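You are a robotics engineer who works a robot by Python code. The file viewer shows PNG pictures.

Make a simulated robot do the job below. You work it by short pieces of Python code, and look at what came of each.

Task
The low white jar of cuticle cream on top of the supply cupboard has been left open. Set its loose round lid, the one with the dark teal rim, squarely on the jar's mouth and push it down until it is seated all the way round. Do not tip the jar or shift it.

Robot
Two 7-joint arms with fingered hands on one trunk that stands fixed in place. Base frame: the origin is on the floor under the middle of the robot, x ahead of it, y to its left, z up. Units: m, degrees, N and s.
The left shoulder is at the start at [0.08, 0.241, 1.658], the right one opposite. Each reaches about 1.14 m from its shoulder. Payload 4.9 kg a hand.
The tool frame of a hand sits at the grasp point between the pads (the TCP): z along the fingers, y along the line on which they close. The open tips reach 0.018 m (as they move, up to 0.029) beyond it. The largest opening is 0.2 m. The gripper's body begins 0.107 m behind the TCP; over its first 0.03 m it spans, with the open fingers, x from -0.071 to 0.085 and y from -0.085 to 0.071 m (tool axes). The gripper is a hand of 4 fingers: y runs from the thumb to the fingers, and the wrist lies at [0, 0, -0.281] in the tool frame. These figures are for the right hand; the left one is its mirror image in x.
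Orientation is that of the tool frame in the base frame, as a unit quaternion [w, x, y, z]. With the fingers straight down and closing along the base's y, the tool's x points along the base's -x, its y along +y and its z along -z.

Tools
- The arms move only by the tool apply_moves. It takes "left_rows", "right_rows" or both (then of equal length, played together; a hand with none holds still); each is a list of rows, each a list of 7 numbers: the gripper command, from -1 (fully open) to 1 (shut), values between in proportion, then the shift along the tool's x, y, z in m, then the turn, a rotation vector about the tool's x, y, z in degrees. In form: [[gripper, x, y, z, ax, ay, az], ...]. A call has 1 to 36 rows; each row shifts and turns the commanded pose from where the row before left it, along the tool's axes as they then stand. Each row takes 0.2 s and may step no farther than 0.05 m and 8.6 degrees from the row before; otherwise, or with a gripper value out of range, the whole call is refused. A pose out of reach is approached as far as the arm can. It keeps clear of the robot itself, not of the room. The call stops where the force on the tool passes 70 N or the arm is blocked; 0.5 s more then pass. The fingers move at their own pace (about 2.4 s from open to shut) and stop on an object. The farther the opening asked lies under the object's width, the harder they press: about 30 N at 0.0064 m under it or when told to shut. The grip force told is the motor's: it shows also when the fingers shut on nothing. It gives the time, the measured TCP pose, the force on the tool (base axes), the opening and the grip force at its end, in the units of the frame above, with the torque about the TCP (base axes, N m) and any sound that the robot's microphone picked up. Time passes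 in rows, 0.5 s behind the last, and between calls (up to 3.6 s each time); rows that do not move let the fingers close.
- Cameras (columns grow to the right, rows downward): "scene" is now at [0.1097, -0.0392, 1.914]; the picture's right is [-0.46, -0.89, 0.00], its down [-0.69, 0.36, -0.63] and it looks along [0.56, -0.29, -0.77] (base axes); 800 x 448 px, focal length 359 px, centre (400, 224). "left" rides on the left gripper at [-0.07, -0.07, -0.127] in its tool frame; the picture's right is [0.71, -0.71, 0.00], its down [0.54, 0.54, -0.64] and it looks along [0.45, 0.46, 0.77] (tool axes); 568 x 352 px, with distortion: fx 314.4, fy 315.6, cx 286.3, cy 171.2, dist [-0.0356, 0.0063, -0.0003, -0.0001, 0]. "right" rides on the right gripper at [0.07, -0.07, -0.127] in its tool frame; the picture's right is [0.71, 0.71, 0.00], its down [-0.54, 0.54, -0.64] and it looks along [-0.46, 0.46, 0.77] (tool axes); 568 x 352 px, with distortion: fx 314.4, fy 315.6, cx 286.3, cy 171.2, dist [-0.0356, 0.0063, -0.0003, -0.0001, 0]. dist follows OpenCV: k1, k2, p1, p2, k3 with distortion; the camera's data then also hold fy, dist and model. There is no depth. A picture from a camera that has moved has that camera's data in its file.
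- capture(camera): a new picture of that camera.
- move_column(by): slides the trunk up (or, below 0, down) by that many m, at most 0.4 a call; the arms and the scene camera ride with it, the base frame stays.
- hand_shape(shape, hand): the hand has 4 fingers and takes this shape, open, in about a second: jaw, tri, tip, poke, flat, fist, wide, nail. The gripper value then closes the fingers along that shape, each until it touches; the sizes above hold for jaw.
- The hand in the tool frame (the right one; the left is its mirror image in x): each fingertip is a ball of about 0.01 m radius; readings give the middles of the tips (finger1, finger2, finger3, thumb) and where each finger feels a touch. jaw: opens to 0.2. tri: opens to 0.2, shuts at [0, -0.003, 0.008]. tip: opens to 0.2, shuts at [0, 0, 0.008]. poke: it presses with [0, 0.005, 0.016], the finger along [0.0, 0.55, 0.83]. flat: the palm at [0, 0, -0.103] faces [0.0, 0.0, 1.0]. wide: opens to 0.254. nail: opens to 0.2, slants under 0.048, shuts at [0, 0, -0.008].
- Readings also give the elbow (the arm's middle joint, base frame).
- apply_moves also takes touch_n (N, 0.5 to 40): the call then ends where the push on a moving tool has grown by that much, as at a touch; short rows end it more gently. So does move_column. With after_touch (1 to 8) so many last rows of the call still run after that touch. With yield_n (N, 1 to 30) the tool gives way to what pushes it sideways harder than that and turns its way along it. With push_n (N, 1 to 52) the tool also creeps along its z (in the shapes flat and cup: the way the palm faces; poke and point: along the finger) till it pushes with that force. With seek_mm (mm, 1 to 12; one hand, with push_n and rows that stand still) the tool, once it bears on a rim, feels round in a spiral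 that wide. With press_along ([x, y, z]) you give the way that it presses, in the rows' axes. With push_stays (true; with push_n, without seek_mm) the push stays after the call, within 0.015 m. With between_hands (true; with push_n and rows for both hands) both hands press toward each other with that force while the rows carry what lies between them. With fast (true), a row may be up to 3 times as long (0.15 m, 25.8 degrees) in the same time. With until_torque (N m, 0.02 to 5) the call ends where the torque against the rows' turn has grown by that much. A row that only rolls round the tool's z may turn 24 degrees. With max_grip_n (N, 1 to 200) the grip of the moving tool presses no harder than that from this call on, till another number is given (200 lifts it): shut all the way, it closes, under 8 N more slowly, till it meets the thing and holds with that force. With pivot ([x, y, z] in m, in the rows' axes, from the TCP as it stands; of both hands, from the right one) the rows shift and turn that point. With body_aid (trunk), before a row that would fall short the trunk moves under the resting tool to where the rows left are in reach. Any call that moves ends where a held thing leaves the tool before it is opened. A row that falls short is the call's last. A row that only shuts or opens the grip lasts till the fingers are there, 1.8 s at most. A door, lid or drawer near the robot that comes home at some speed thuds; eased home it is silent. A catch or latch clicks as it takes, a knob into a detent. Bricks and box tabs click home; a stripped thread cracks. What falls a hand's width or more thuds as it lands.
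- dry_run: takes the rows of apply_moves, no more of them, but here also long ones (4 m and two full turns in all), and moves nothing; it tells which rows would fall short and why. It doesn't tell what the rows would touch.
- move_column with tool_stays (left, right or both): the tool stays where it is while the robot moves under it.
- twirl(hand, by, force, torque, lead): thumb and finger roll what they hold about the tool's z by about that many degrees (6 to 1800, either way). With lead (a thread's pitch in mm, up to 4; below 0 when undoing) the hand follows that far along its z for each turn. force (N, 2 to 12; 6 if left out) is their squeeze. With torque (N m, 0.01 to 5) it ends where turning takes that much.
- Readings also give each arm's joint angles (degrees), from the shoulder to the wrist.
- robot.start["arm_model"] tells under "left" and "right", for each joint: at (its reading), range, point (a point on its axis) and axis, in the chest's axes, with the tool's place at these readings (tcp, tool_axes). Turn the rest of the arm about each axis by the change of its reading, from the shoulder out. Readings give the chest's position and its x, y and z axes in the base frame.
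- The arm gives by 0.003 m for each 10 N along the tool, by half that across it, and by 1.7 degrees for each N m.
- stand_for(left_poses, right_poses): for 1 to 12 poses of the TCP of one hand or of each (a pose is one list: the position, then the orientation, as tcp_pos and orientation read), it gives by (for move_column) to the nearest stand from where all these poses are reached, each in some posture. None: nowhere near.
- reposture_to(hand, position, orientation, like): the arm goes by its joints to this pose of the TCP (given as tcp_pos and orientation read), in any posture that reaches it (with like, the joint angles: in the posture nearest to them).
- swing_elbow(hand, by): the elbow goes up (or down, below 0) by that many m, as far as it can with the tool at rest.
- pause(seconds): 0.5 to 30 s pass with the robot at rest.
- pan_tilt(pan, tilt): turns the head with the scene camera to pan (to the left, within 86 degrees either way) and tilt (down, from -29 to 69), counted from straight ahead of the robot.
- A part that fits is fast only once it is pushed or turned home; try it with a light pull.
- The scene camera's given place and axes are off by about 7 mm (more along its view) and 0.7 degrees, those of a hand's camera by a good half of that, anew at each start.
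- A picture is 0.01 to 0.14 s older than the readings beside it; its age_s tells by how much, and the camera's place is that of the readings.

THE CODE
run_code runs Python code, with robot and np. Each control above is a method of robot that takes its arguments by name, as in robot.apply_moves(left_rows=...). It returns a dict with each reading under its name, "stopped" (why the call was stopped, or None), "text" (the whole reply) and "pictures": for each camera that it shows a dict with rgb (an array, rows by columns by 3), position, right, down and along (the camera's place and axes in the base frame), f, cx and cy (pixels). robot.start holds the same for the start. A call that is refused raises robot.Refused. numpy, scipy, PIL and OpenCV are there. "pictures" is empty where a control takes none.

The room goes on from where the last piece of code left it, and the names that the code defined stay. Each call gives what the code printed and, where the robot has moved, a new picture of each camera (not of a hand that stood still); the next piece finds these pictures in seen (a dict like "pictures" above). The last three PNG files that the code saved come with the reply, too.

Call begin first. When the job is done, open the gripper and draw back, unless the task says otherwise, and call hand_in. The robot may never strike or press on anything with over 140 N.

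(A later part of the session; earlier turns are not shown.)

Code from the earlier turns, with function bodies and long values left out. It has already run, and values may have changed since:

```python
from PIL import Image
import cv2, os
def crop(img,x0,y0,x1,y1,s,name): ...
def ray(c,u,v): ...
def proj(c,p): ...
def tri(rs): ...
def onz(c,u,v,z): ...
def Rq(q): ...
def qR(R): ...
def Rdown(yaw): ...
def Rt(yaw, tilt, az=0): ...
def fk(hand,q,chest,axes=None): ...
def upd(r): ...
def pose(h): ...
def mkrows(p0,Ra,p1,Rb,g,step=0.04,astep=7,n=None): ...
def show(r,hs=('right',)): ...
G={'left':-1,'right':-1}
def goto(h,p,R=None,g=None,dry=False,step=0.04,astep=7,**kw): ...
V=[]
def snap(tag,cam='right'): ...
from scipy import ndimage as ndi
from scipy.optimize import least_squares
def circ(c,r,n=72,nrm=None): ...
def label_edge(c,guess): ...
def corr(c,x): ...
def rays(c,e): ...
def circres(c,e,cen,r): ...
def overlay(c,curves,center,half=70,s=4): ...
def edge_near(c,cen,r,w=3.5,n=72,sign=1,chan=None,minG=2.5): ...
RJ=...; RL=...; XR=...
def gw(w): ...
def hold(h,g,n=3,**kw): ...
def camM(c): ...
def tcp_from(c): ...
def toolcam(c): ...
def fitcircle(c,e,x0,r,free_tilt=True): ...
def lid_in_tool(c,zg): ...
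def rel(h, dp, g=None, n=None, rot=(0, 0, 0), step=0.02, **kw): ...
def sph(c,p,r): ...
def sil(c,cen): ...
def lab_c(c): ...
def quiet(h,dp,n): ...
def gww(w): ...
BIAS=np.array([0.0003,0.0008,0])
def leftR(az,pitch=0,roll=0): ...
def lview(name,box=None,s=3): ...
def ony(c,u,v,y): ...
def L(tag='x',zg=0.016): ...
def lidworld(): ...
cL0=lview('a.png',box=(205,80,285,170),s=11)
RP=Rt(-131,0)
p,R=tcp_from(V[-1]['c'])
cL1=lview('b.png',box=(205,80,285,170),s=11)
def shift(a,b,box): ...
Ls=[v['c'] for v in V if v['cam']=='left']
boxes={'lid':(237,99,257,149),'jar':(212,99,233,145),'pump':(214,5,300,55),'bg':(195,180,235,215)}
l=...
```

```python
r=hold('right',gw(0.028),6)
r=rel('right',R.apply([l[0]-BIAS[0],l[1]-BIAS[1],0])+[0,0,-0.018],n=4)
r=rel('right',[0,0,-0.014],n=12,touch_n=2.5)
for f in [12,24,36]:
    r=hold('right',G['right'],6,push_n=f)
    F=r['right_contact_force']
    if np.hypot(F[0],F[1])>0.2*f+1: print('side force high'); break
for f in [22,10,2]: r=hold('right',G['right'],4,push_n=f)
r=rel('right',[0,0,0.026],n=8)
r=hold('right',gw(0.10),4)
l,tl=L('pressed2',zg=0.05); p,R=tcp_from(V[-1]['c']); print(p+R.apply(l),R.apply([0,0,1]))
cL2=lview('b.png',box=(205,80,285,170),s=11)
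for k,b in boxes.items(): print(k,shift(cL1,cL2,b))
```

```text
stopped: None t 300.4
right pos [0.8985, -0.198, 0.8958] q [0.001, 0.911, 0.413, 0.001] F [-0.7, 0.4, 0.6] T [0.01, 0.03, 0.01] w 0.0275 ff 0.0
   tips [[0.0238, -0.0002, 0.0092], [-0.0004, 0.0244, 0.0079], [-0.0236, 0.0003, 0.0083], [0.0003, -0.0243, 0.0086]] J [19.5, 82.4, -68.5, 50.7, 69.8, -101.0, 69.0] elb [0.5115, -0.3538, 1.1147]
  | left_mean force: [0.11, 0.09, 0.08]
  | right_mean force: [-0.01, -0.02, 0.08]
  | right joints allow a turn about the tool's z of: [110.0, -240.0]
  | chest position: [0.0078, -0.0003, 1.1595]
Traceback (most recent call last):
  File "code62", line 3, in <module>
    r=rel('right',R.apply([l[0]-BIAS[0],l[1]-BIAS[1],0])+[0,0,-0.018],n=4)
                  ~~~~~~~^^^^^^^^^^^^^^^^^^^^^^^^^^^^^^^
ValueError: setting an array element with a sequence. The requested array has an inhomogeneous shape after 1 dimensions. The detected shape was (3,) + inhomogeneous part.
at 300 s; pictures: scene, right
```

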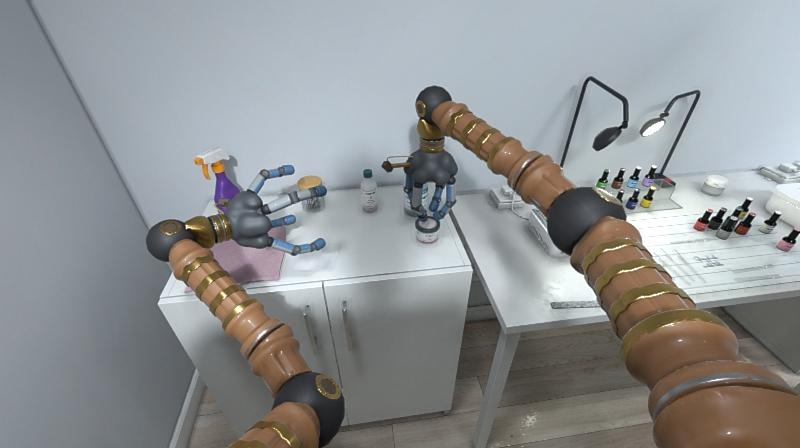

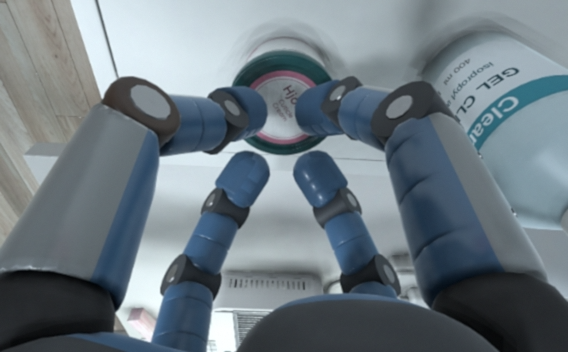

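```python
l=np.array([0.001,0.0012,0.05])
r=rel('right',RP.apply([l[0]-BIAS[0],l[1]-BIAS[1],0])+[0,0,-0.017],n=4)
r=rel('right',[0,0,-0.014],n=12,touch_n=2.5)
for f in [12,24,36]:
    r=hold('right',G['right'],6,push_n=f)
    F=r['right_contact_force']
    if np.hypot(F[0],F[1])>0.2*f+1: print('side force high'); break
for f in [22,10,2]: r=hold('right',G['right'],4,push_n=f)
r=rel('right',[0,0,0.026],n=8)
r=hold('right',gw(0.10),4)
l,tl=L('pressed2',zg=0.05); p,R=tcp_from(V[-1]['c']); print(p+R.apply(l),R.apply([0,0,1]))
cL2=lview('b.png',box=(205,80,285,170),s=11)
for k,b in boxes.items(): print(k,shift(cL1,cL2,b))
```

```text
stopped: None t 301.5
right pos [0.901, -0.1979, 0.8783] q [0.0, 0.911, 0.413, 0.001] F [0.0, -0.1, -0.7] T [0.04, 0.02, 0.01] w 0.0275 ff 0.1
   tips [[0.0238, -0.0002, 0.0092], [-0.0004, 0.0244, 0.0079], [-0.0236, 0.0003, 0.0083], [0.0003, -0.0243, 0.0086]] J [19.2, 81.2, -68.6, 50.0, 68.9, -99.8, 68.5] elb [0.5122, -0.3504, 1.1075]
  | right joints allow a turn about the tool's z of: [110.0, -240.0]
  | chest position: [0.0079, -0.0003, 1.1595]
stopped: stopped in row 8 (right hand): the force on the tool changed by as much as was asked; the commanded pose now lies on the row's line, as far along as the tool got t 303.6
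right pos [0.9006, -0.1987, 0.8733] q [0.0, 0.911, 0.413, 0.001] F [0.6, 1.0, 0.4] T [-0.02, 0.0, -0.02] w 0.0278 ff 0.0
   tips [[0.0229, 0.0002, 0.0074], [-0.0004, 0.0244, 0.0079], [-0.0236, 0.0003, 0.0083], [0.0003, -0.0243, 0.0086]] J [19.2, 80.7, -68.6, 50.0, 68.6, -99.5, 68.4] elb [0.5119, -0.3492, 1.1003]
  | right_touch: [-, -, -, [-0.001, -0.0252, 0.0196]]
  | right joints allow a turn about the tool's z of: [110.0, -240.0]
  | chest position: [0.0077, -0.0002, 1.1595]
  | stopped in row 8 (right hand): the force on the tool changed by as much as was asked; the commanded pose now lies on the row's line, as far along as the tool got
stopped: None t 305.2
right pos [0.9002, -0.1996, 0.8713] q [0.001, 0.911, 0.413, 0.001] F [0.8, -0.7, 12.1] T [0.01, 0.13, -0.03] w 0.0289 ff 0.0
   tips [[0.0241, -0.0001, 0.0081], [0.0, 0.0223, 0.0078], [-0.0236, 0.0003, 0.0083], [0.0003, -0.0243, 0.0086]] J [19.1, 80.6, -68.5, 49.8, 68.4, -99.4, 68.3] elb [0.5132, -0.3498, 1.1002]
  | left_mean force: [0.02, -0.16, -0.12]
  | right_mean force: [0.65, -0.12, 10.85]
  | right_touch: [[0.0214, -0.0015, 0.0183], [-0.001, 0.0212, 0.0189], [-0.0215, -0.0018, 0.0188], [-0.0017, -0.0258, 0.0193]]
  | right joints allow a turn about the tool's z of: [110.0, -240.0]
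  | chest position: [0.0059, -0.0004, 1.1599]
stopped: None t 306.6
right pos [0.9003, -0.1996, 0.8714] q [0.0, 0.911, 0.413, 0.002] F [-0.1, -0.4, 23.1] T [0.05, 0.1, 0.03] w 0.0278 ff 0.0
   tips [[0.0241, -0.0001, 0.0081], [0.0, 0.0223, 0.0078], [-0.0236, 0.0003, 0.0083], [0.0003, -0.0243, 0.0086]] J [18.9, 80.6, -68.4, 49.2, 68.3, -99.3, 67.9] elb [0.512, -0.3478, 1.1004]
  | left_mean force: [0.11, -0.11, -0.11]
  | right_mean force: [-0.42, -0.05, 22.18]
  | right_touch: [[0.022, -0.0004, 0.0187], [-0.0011, 0.0207, 0.0192], [-0.0218, -0.001, 0.0192], [-0.0011, -0.0249, 0.0197]]
  | right joints allow a turn about the tool's z of: [110.0, -240.0]
  | chest position: [0.0043, -0.0002, 1.16]
stopped: None t 308.3
right pos [0.8991, -0.1971, 0.8686] q [-0.001, 0.911, 0.413, 0.0] F [-6.0, 2.5, 29.3] T [0.25, 0.42, 0.05] w 0.0308 ff 4.7
   tips [[0.0188, -0.0007, 0.0059], [-0.0002, 0.019, 0.0049], [-0.0192, 0.0018, 0.0054], [0.0002, -0.0207, 0.0058]] J [18.6, 80.4, -68.2, 48.6, 68.3, -99.3, 67.5] elb [0.5129, -0.3481, 1.1014]
  | left_mean force: [0.15, -0.07, 0.14]
  | right_mean force: [-1.85, -0.75, 33.76]
  | right_touch: [[0.0158, 0.0021, 0.0176], [-0.0008, 0.0158, 0.017], [-0.0163, 0.0009, 0.0174], [-0.0008, -0.0217, 0.0171]]
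  | right joints allow a turn about the tool's z of: [110.0, -240.0]
  | chest position: [0.0025, 0.0007, 1.1597]
stopped: None t 309.3
right pos [0.9012, -0.1969, 0.8673] q [-0.003, 0.91, 0.414, 0.001] F [-2.4, 2.7, 19.6] T [0.19, 0.22, -0.01] w 0.0299 ff 4.9
   tips [[0.0158, -0.0005, 0.0039], [-0.0002, 0.0162, 0.0038], [-0.0159, 0.0012, 0.0036], [-0.0001, -0.018, 0.0043]] J [18.8, 80.2, -68.1, 49.1, 68.2, -99.2, 67.8] elb [0.5129, -0.3477, 1.0983]
  | left_mean force: [0.28, 0.02, -0.06]
  | right_mean force: [-3.56, 2.34, 23.43]
  | right_touch: [[0.0135, 0.0022, 0.0149], [-0.0023, 0.0128, 0.0146], [-0.014, 0.0002, 0.0152], [-0.0023, -0.0184, 0.0145]]
  | right joints allow a turn about the tool's z of: [110.0, -240.0]
  | chest position: [0.0045, 0.0001, 1.1595]
stopped: None t 310.4
right pos [0.8989, -0.197, 0.8679] q [-0.002, 0.91, 0.414, 0.001] F [-0.9, 1.9, 8.5] T [0.07, 0.08, -0.02] w 0.0291 ff 4.7
   tips [[0.0158, -0.0005, 0.0039], [-0.0002, 0.0162, 0.0038], [-0.0161, -0.0004, 0.0042], [-0.0001, -0.018, 0.0043]] J [18.9, 80.2, -68.1, 49.6, 68.1, -99.4, 68.1] elb [0.5116, -0.351, 1.0971]
  | left_mean force: [0.12, -0.11, 0.16]
  | right_mean force: [-1.25, 2.4, 12.96]
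  | right_touch: [-, [-0.0009, 0.0129, 0.0161], -, [-0.0009, -0.0178, 0.0165]]
  | right joints allow a turn about the tool's z of: [110.0, -240.0]
  | chest position: [0.0045, -0.0011, 1.1588]
stopped: stopped in row 4 (right hand): the held thing left the tool; the commanded pose is now the measured one t 311.7
right pos [0.8992, -0.1984, 0.8724] q [0.001, 0.911, 0.412, 0.001] F [1.3, -1.5, 7.4] T [0.1, 0.06, 0.02] w 0.029 ff 0.1
   tips [[0.0241, 0.0003, 0.0079], [0.0001, 0.024, 0.0085], [-0.0244, 0.0001, 0.0069], [0.0, -0.0239, 0.0076]] J [19.1, 80.3, -68.0, 50.1, 67.9, -99.7, 68.3] elb [0.5102, -0.349, 1.0989]
  | left_mean force: [0.14, 0.18, -0.04]
  | right_mean force: [-0.49, 1.88, 5.83]
  | right_touch: [[0.0208, 0.0011, 0.019], [-0.0008, 0.0229, 0.0193], [-0.0207, -0.0006, 0.0184], [-0.0008, -0.0247, 0.0192]]
  | right joints allow a turn about the tool's z of: [110.0, -240.0]
  | chest position: [0.005, -0.0014, 1.1589]
  | stopped in row 4 (right hand): the held thing left the tool; the commanded pose is now the measured one
stopped: None t 313.7
right pos [0.9006, -0.1975, 0.8943] q [0.002, 0.911, 0.412, 0.001] F [0.4, -0.3, -0.1] T [-0.01, 0.0, 0.03] w 0.0282 ff 0.0
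   tips [[0.0241, 0.0003, 0.0079], [0.0001, 0.024, 0.0085], [-0.0244, 0.0001, 0.0069], [0.0, -0.0239, 0.0076]] J [18.9, 81.6, -66.9, 50.2, 68.1, -101.4, 68.5] elb [0.5115, -0.3519, 1.1104]
  | right joints allow a turn about the tool's z of: [110.0, -240.0]
  | chest position: [0.0074, -0.0006, 1.1588]
stopped: None t 315.5
right pos [0.9007, -0.1974, 0.894] q [0.002, 0.911, 0.412, 0.001] F [-0.2, 0.0, -0.4] T [-0.01, 0.01, 0.01] w 0.0997 ff 0.1
   tips [[0.0602, 0.0003, 0.009], [0.0001, 0.0601, 0.0083], [-0.0602, 0.0006, 0.008], [0.0003, -0.0601, 0.0082]] J [18.9, 81.6, -66.9, 50.2, 68.1, -101.4, 68.5] elb [0.5115, -0.3519, 1.1104]
  | left_mean force: [0.18, -0.06, -0.12]
  | right_mean force: [0.09, 0.07, 0.05]
  | right joints allow a turn about the tool's z of: [110.0, -240.0]
  | chest position: [0.0075, -0.0006, 1.1587]
   LID in tool [-0.      0.0042  0.0471] tilt [-0.29 -0.48]
[ 0.9029 -0.2007  0.8465] [ 0.0032 -0.0025 -1.    ]
lid (array([ 0.5, -1.7]), np.float64(3.2))
jar (array([ 0.6 , -1.72]), np.float64(1.8))
pump (array([-0.02,  0.03]), np.float64(0.8))
bg (array([-0.09,  0.05]), np.float64(1.4))
at 316 s; pictures: scene, right, b.png
```

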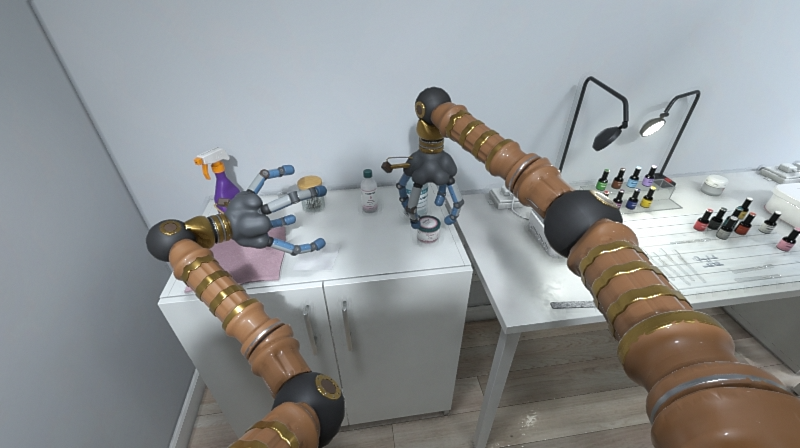

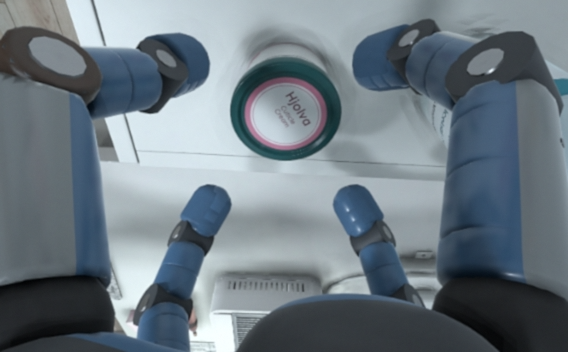

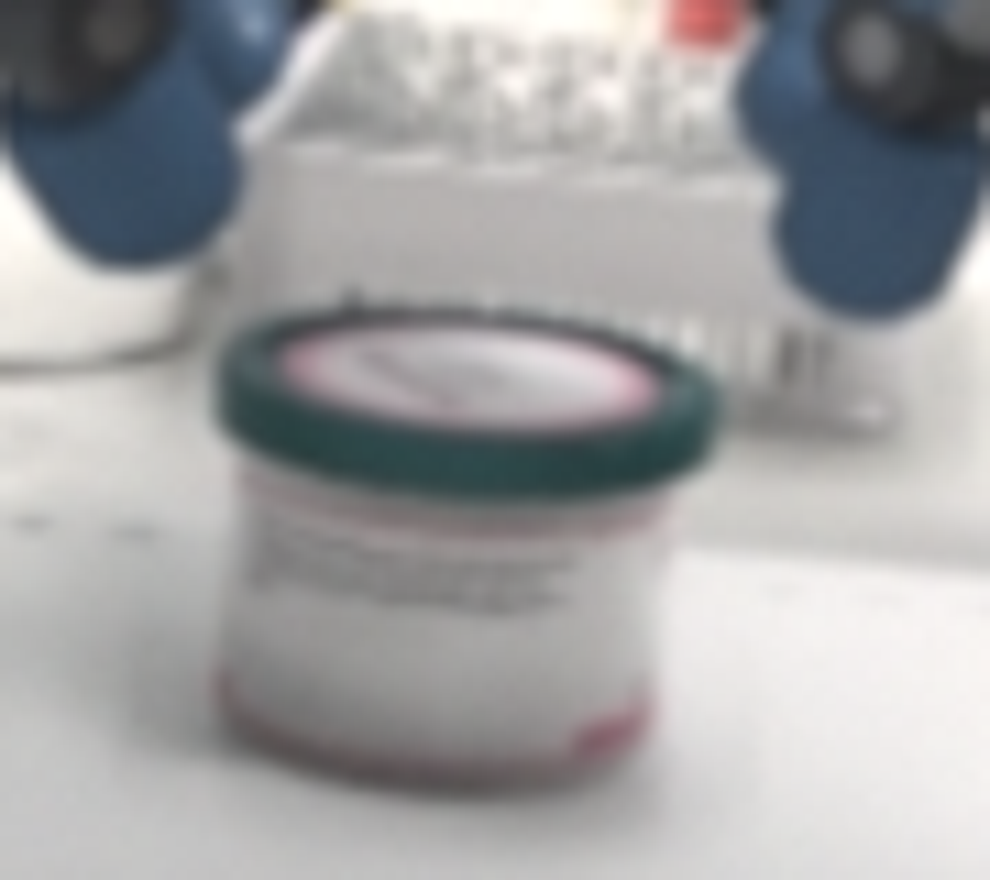

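```python
r=rel('right',[-0.01,0,0.03],n=4)
goto('right',[0.82,-0.198,0.93],RP,step=0.02)
goto('right',[0.80,-0.198,0.93],Rt(-45,0),g=-1,step=0.02,astep=8)
upd(robot.pause(seconds=1.0))
c=snap('final1'); cc=corr(c,XR); g=np.array([0.9029,-0.2007,0.8466])
fit=fitcircle(cc,label_edge(cc,g),g,RL); print(fit)
Image.fromarray(np.rot90(overlay(cc,[(circ([fit[0][0],fit[0][1],0.7965],RJ-0.001,36),(0,255,0))],g-[0,0,0.02],60,8),2)).save('a.png')
cL3=lview('b.png',s=2)
```

```text
stopped: None t 316.8
right pos [0.8908, -0.198, 0.9249] q [0.002, 0.911, 0.412, 0.001] F [0.9, 0.3, -0.5] T [-0.03, 0.03, 0.05] w 0.0997 ff 0.0
   tips [[0.0602, 0.0003, 0.009], [0.0001, 0.0601, 0.0083], [-0.0602, 0.0006, 0.008], [0.0003, -0.0601, 0.0082]] J [20.2, 82.7, -65.5, 53.6, 68.6, -104.3, 70.2] elb [0.5108, -0.3582, 1.1182]
  | right joints allow a turn about the tool's z of: [110.0, -240.0]
  | chest position: [0.0075, -0.0007, 1.1587]
stopped: None t 318.6
right pos [0.82, -0.1978, 0.9288] q [-0.003, 0.909, 0.417, 0.003] F [0.5, 0.6, -0.5] T [0.02, -0.02, -0.03] w 0.0997 ff 0.0
   tips [[0.0602, 0.0003, 0.009], [0.0001, 0.0601, 0.0083], [-0.0602, 0.0006, 0.008], [0.0003, -0.0601, 0.0082]] J [30.9, 83.9, -73.9, 74.5, 79.5, -103.2, 82.3] elb [0.4816, -0.4344, 1.1215]
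  | right joints allow a turn about the tool's z of: [90.0, -250.0]
  | chest position: [0.0073, -0.0009, 1.1587]
stopped: None t 321.4
right pos [0.7994, -0.1985, 0.9296] q [-0.002, 0.384, 0.923, -0.002] F [0.0, 0.2, 0.5] T [-0.03, -0.01, 0.0] w 0.199 ff 0.0
   tips [[0.1097, -0.0003, 0.008], [0.0004, 0.11, 0.0084], [-0.1109, 0.0001, 0.0079], [-0.0002, -0.1102, 0.0065]] J [33.1, 85.3, -76.9, 78.9, 82.5, -102.0, -0.5] elb [0.4759, -0.4507, 1.1388]
  | right joints allow a turn about the tool's z of: [170.0, -170.0]
  | chest position: [0.009, -0.0008, 1.1635]
(array([ 0.9033, -0.1992,  0.8455]), array([-0.1257,  0.3109]), np.float64(0.0974029381243052))
at 322 s; pictures: scene, right, a.png, b.png
```

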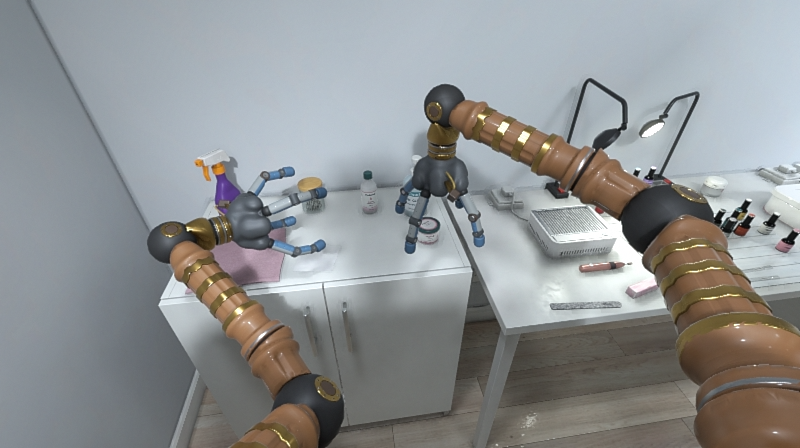

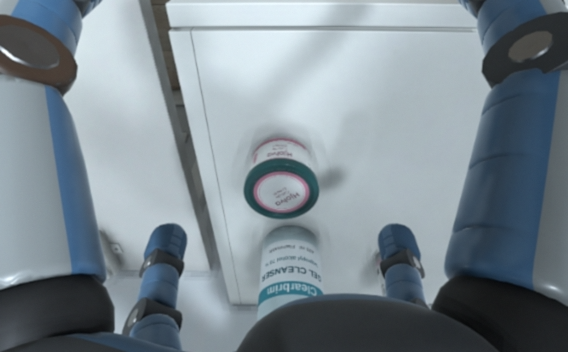

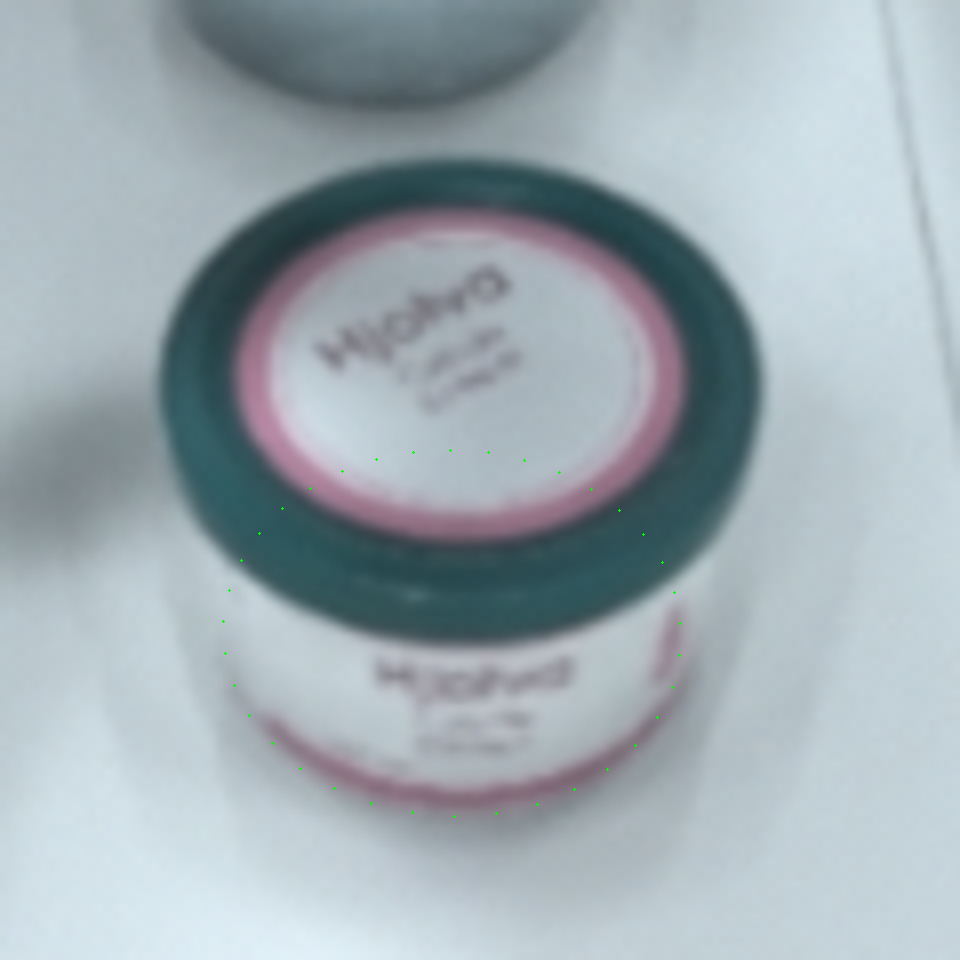

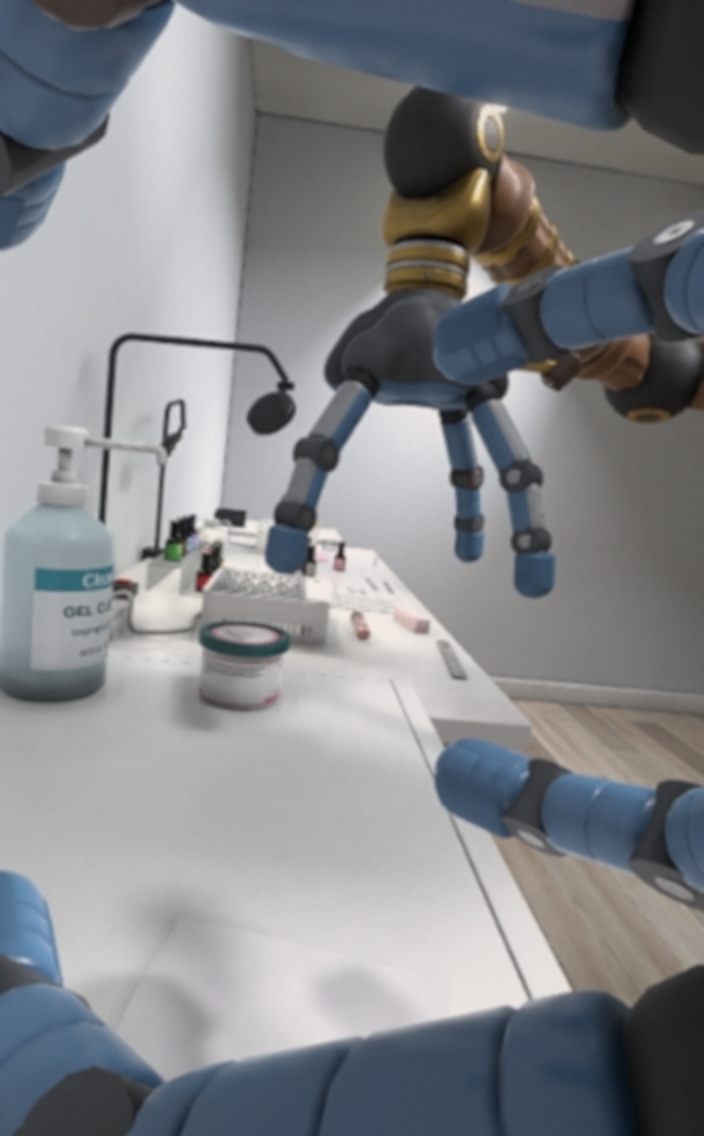

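```python
goto('right',[0.76,-0.28,1.05],Rt(-45,25),step=0.03)
goto('left',[0.74,0.24,1.03],leftR(-30,10),g=-1,step=0.03,astep=5)
r=upd(robot.pause(seconds=2)); show(r,('left','right'))
c=robot.capture(camera='scene')['pictures']['scene']
crop(c['rgb'],180,130,500,300,4,'a.png')
```

```text
stopped: None t 324.2
right pos [0.7592, -0.2773, 1.0523] q [0.2, 0.376, 0.901, 0.082] F [-0.6, -0.1, 1.3] T [0.01, 0.02, 0.01] w 0.199 ff 0.1
   tips [[0.1097, -0.0003, 0.008], [0.0004, 0.11, 0.0084], [-0.1109, 0.0001, 0.0079], [-0.0002, -0.1102, 0.0065]] J [52.4, 88.2, -69.0, 107.7, 74.0, -95.5, 6.4] elb [0.3847, -0.5702, 1.1619]
  | right joints allow a turn about the tool's z of: [170.0, -180.0]
  | chest position: [0.0057, -0.0019, 1.1607]
stopped: None t 326.7
left pos [0.7403, 0.2412, 1.0317] q [-0.086, 0.607, -0.467, 0.637] F [1.8, -0.2, 0.0] T [0.03, -0.01, 0.02] w 0.1998 ff 0.0
   tips [[-0.1102, 0.0002, 0.0074], [0.0, 0.1098, 0.0083], [0.1098, 0.0, 0.0073], [0.0001, -0.1106, 0.0084]] J [-39.6, 44.6, 73.8, 129.0, 31.5, -104.9, 170.5] elb [0.354, 0.0653, 0.8492]
  | left joints allow a turn about the tool's z of: [360.0, -90.0]
  | chest position: [0.0053, -0.0015, 1.1616]
stopped: None t 328.7
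left pos [0.7402, 0.2409, 1.0317] q [-0.086, 0.607, -0.467, 0.637] F [0.5, -0.1, 0.3] T [0.0, -0.02, -0.02] w 0.1998 ff 0.0
   tips [[-0.1102, 0.0002, 0.0074], [0.0, 0.1098, 0.0083], [0.1098, 0.0, 0.0073], [0.0001, -0.1106, 0.0084]] J [-39.7, 44.6, 73.8, 129.1, 31.5, -104.9, 170.5] elb [0.3548, 0.0664, 0.8456]
right pos [0.7588, -0.2775, 1.0522] q [0.2, 0.376, 0.901, 0.082] F [-0.1, 0.1, 0.4] T [-0.03, -0.01, -0.02] w 0.199 ff 0.2
   tips [[0.1097, -0.0003, 0.008], [0.0004, 0.11, 0.0084], [-0.1109, 0.0001, 0.0079], [-0.0002, -0.1102, 0.0065]] J [52.3, 88.2, -69.1, 107.6, 74.0, -95.5, 6.3] elb [0.3847, -0.5702, 1.1619]
  | left_mean force: [-0.09, -0.09, -0.09]
  | right_mean force: [0.0, 0.27, -0.05]
  | chest position: [0.0053, -0.0015, 1.1616]
at 329 s; pictures: scene, right, left, a.png
```

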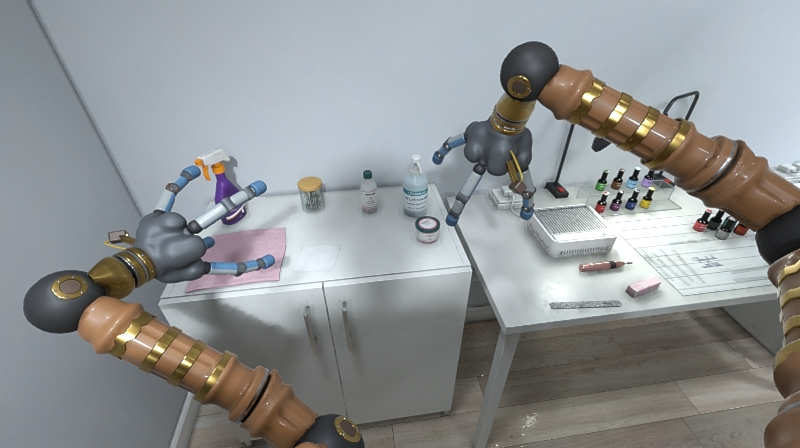

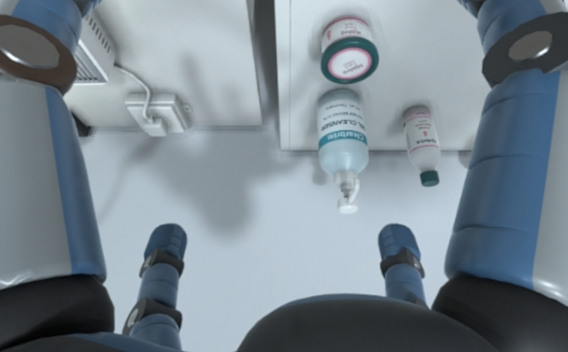

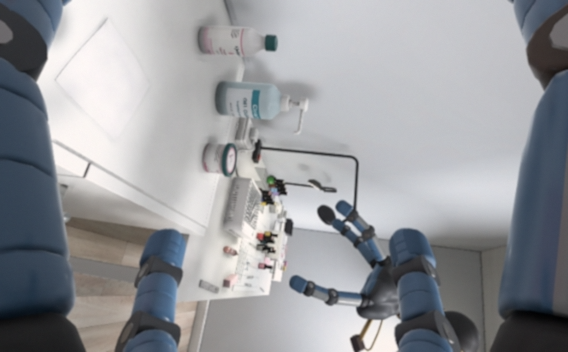

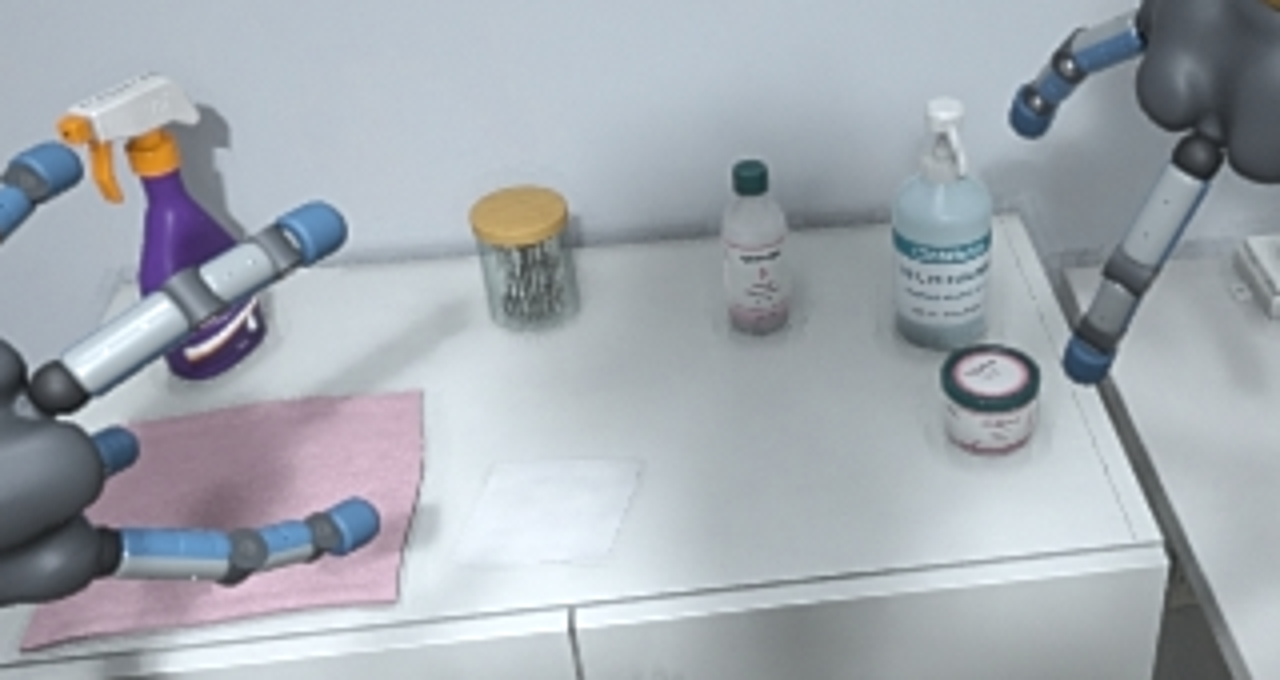

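Request:
hand_in()

```text
Handed in.
```

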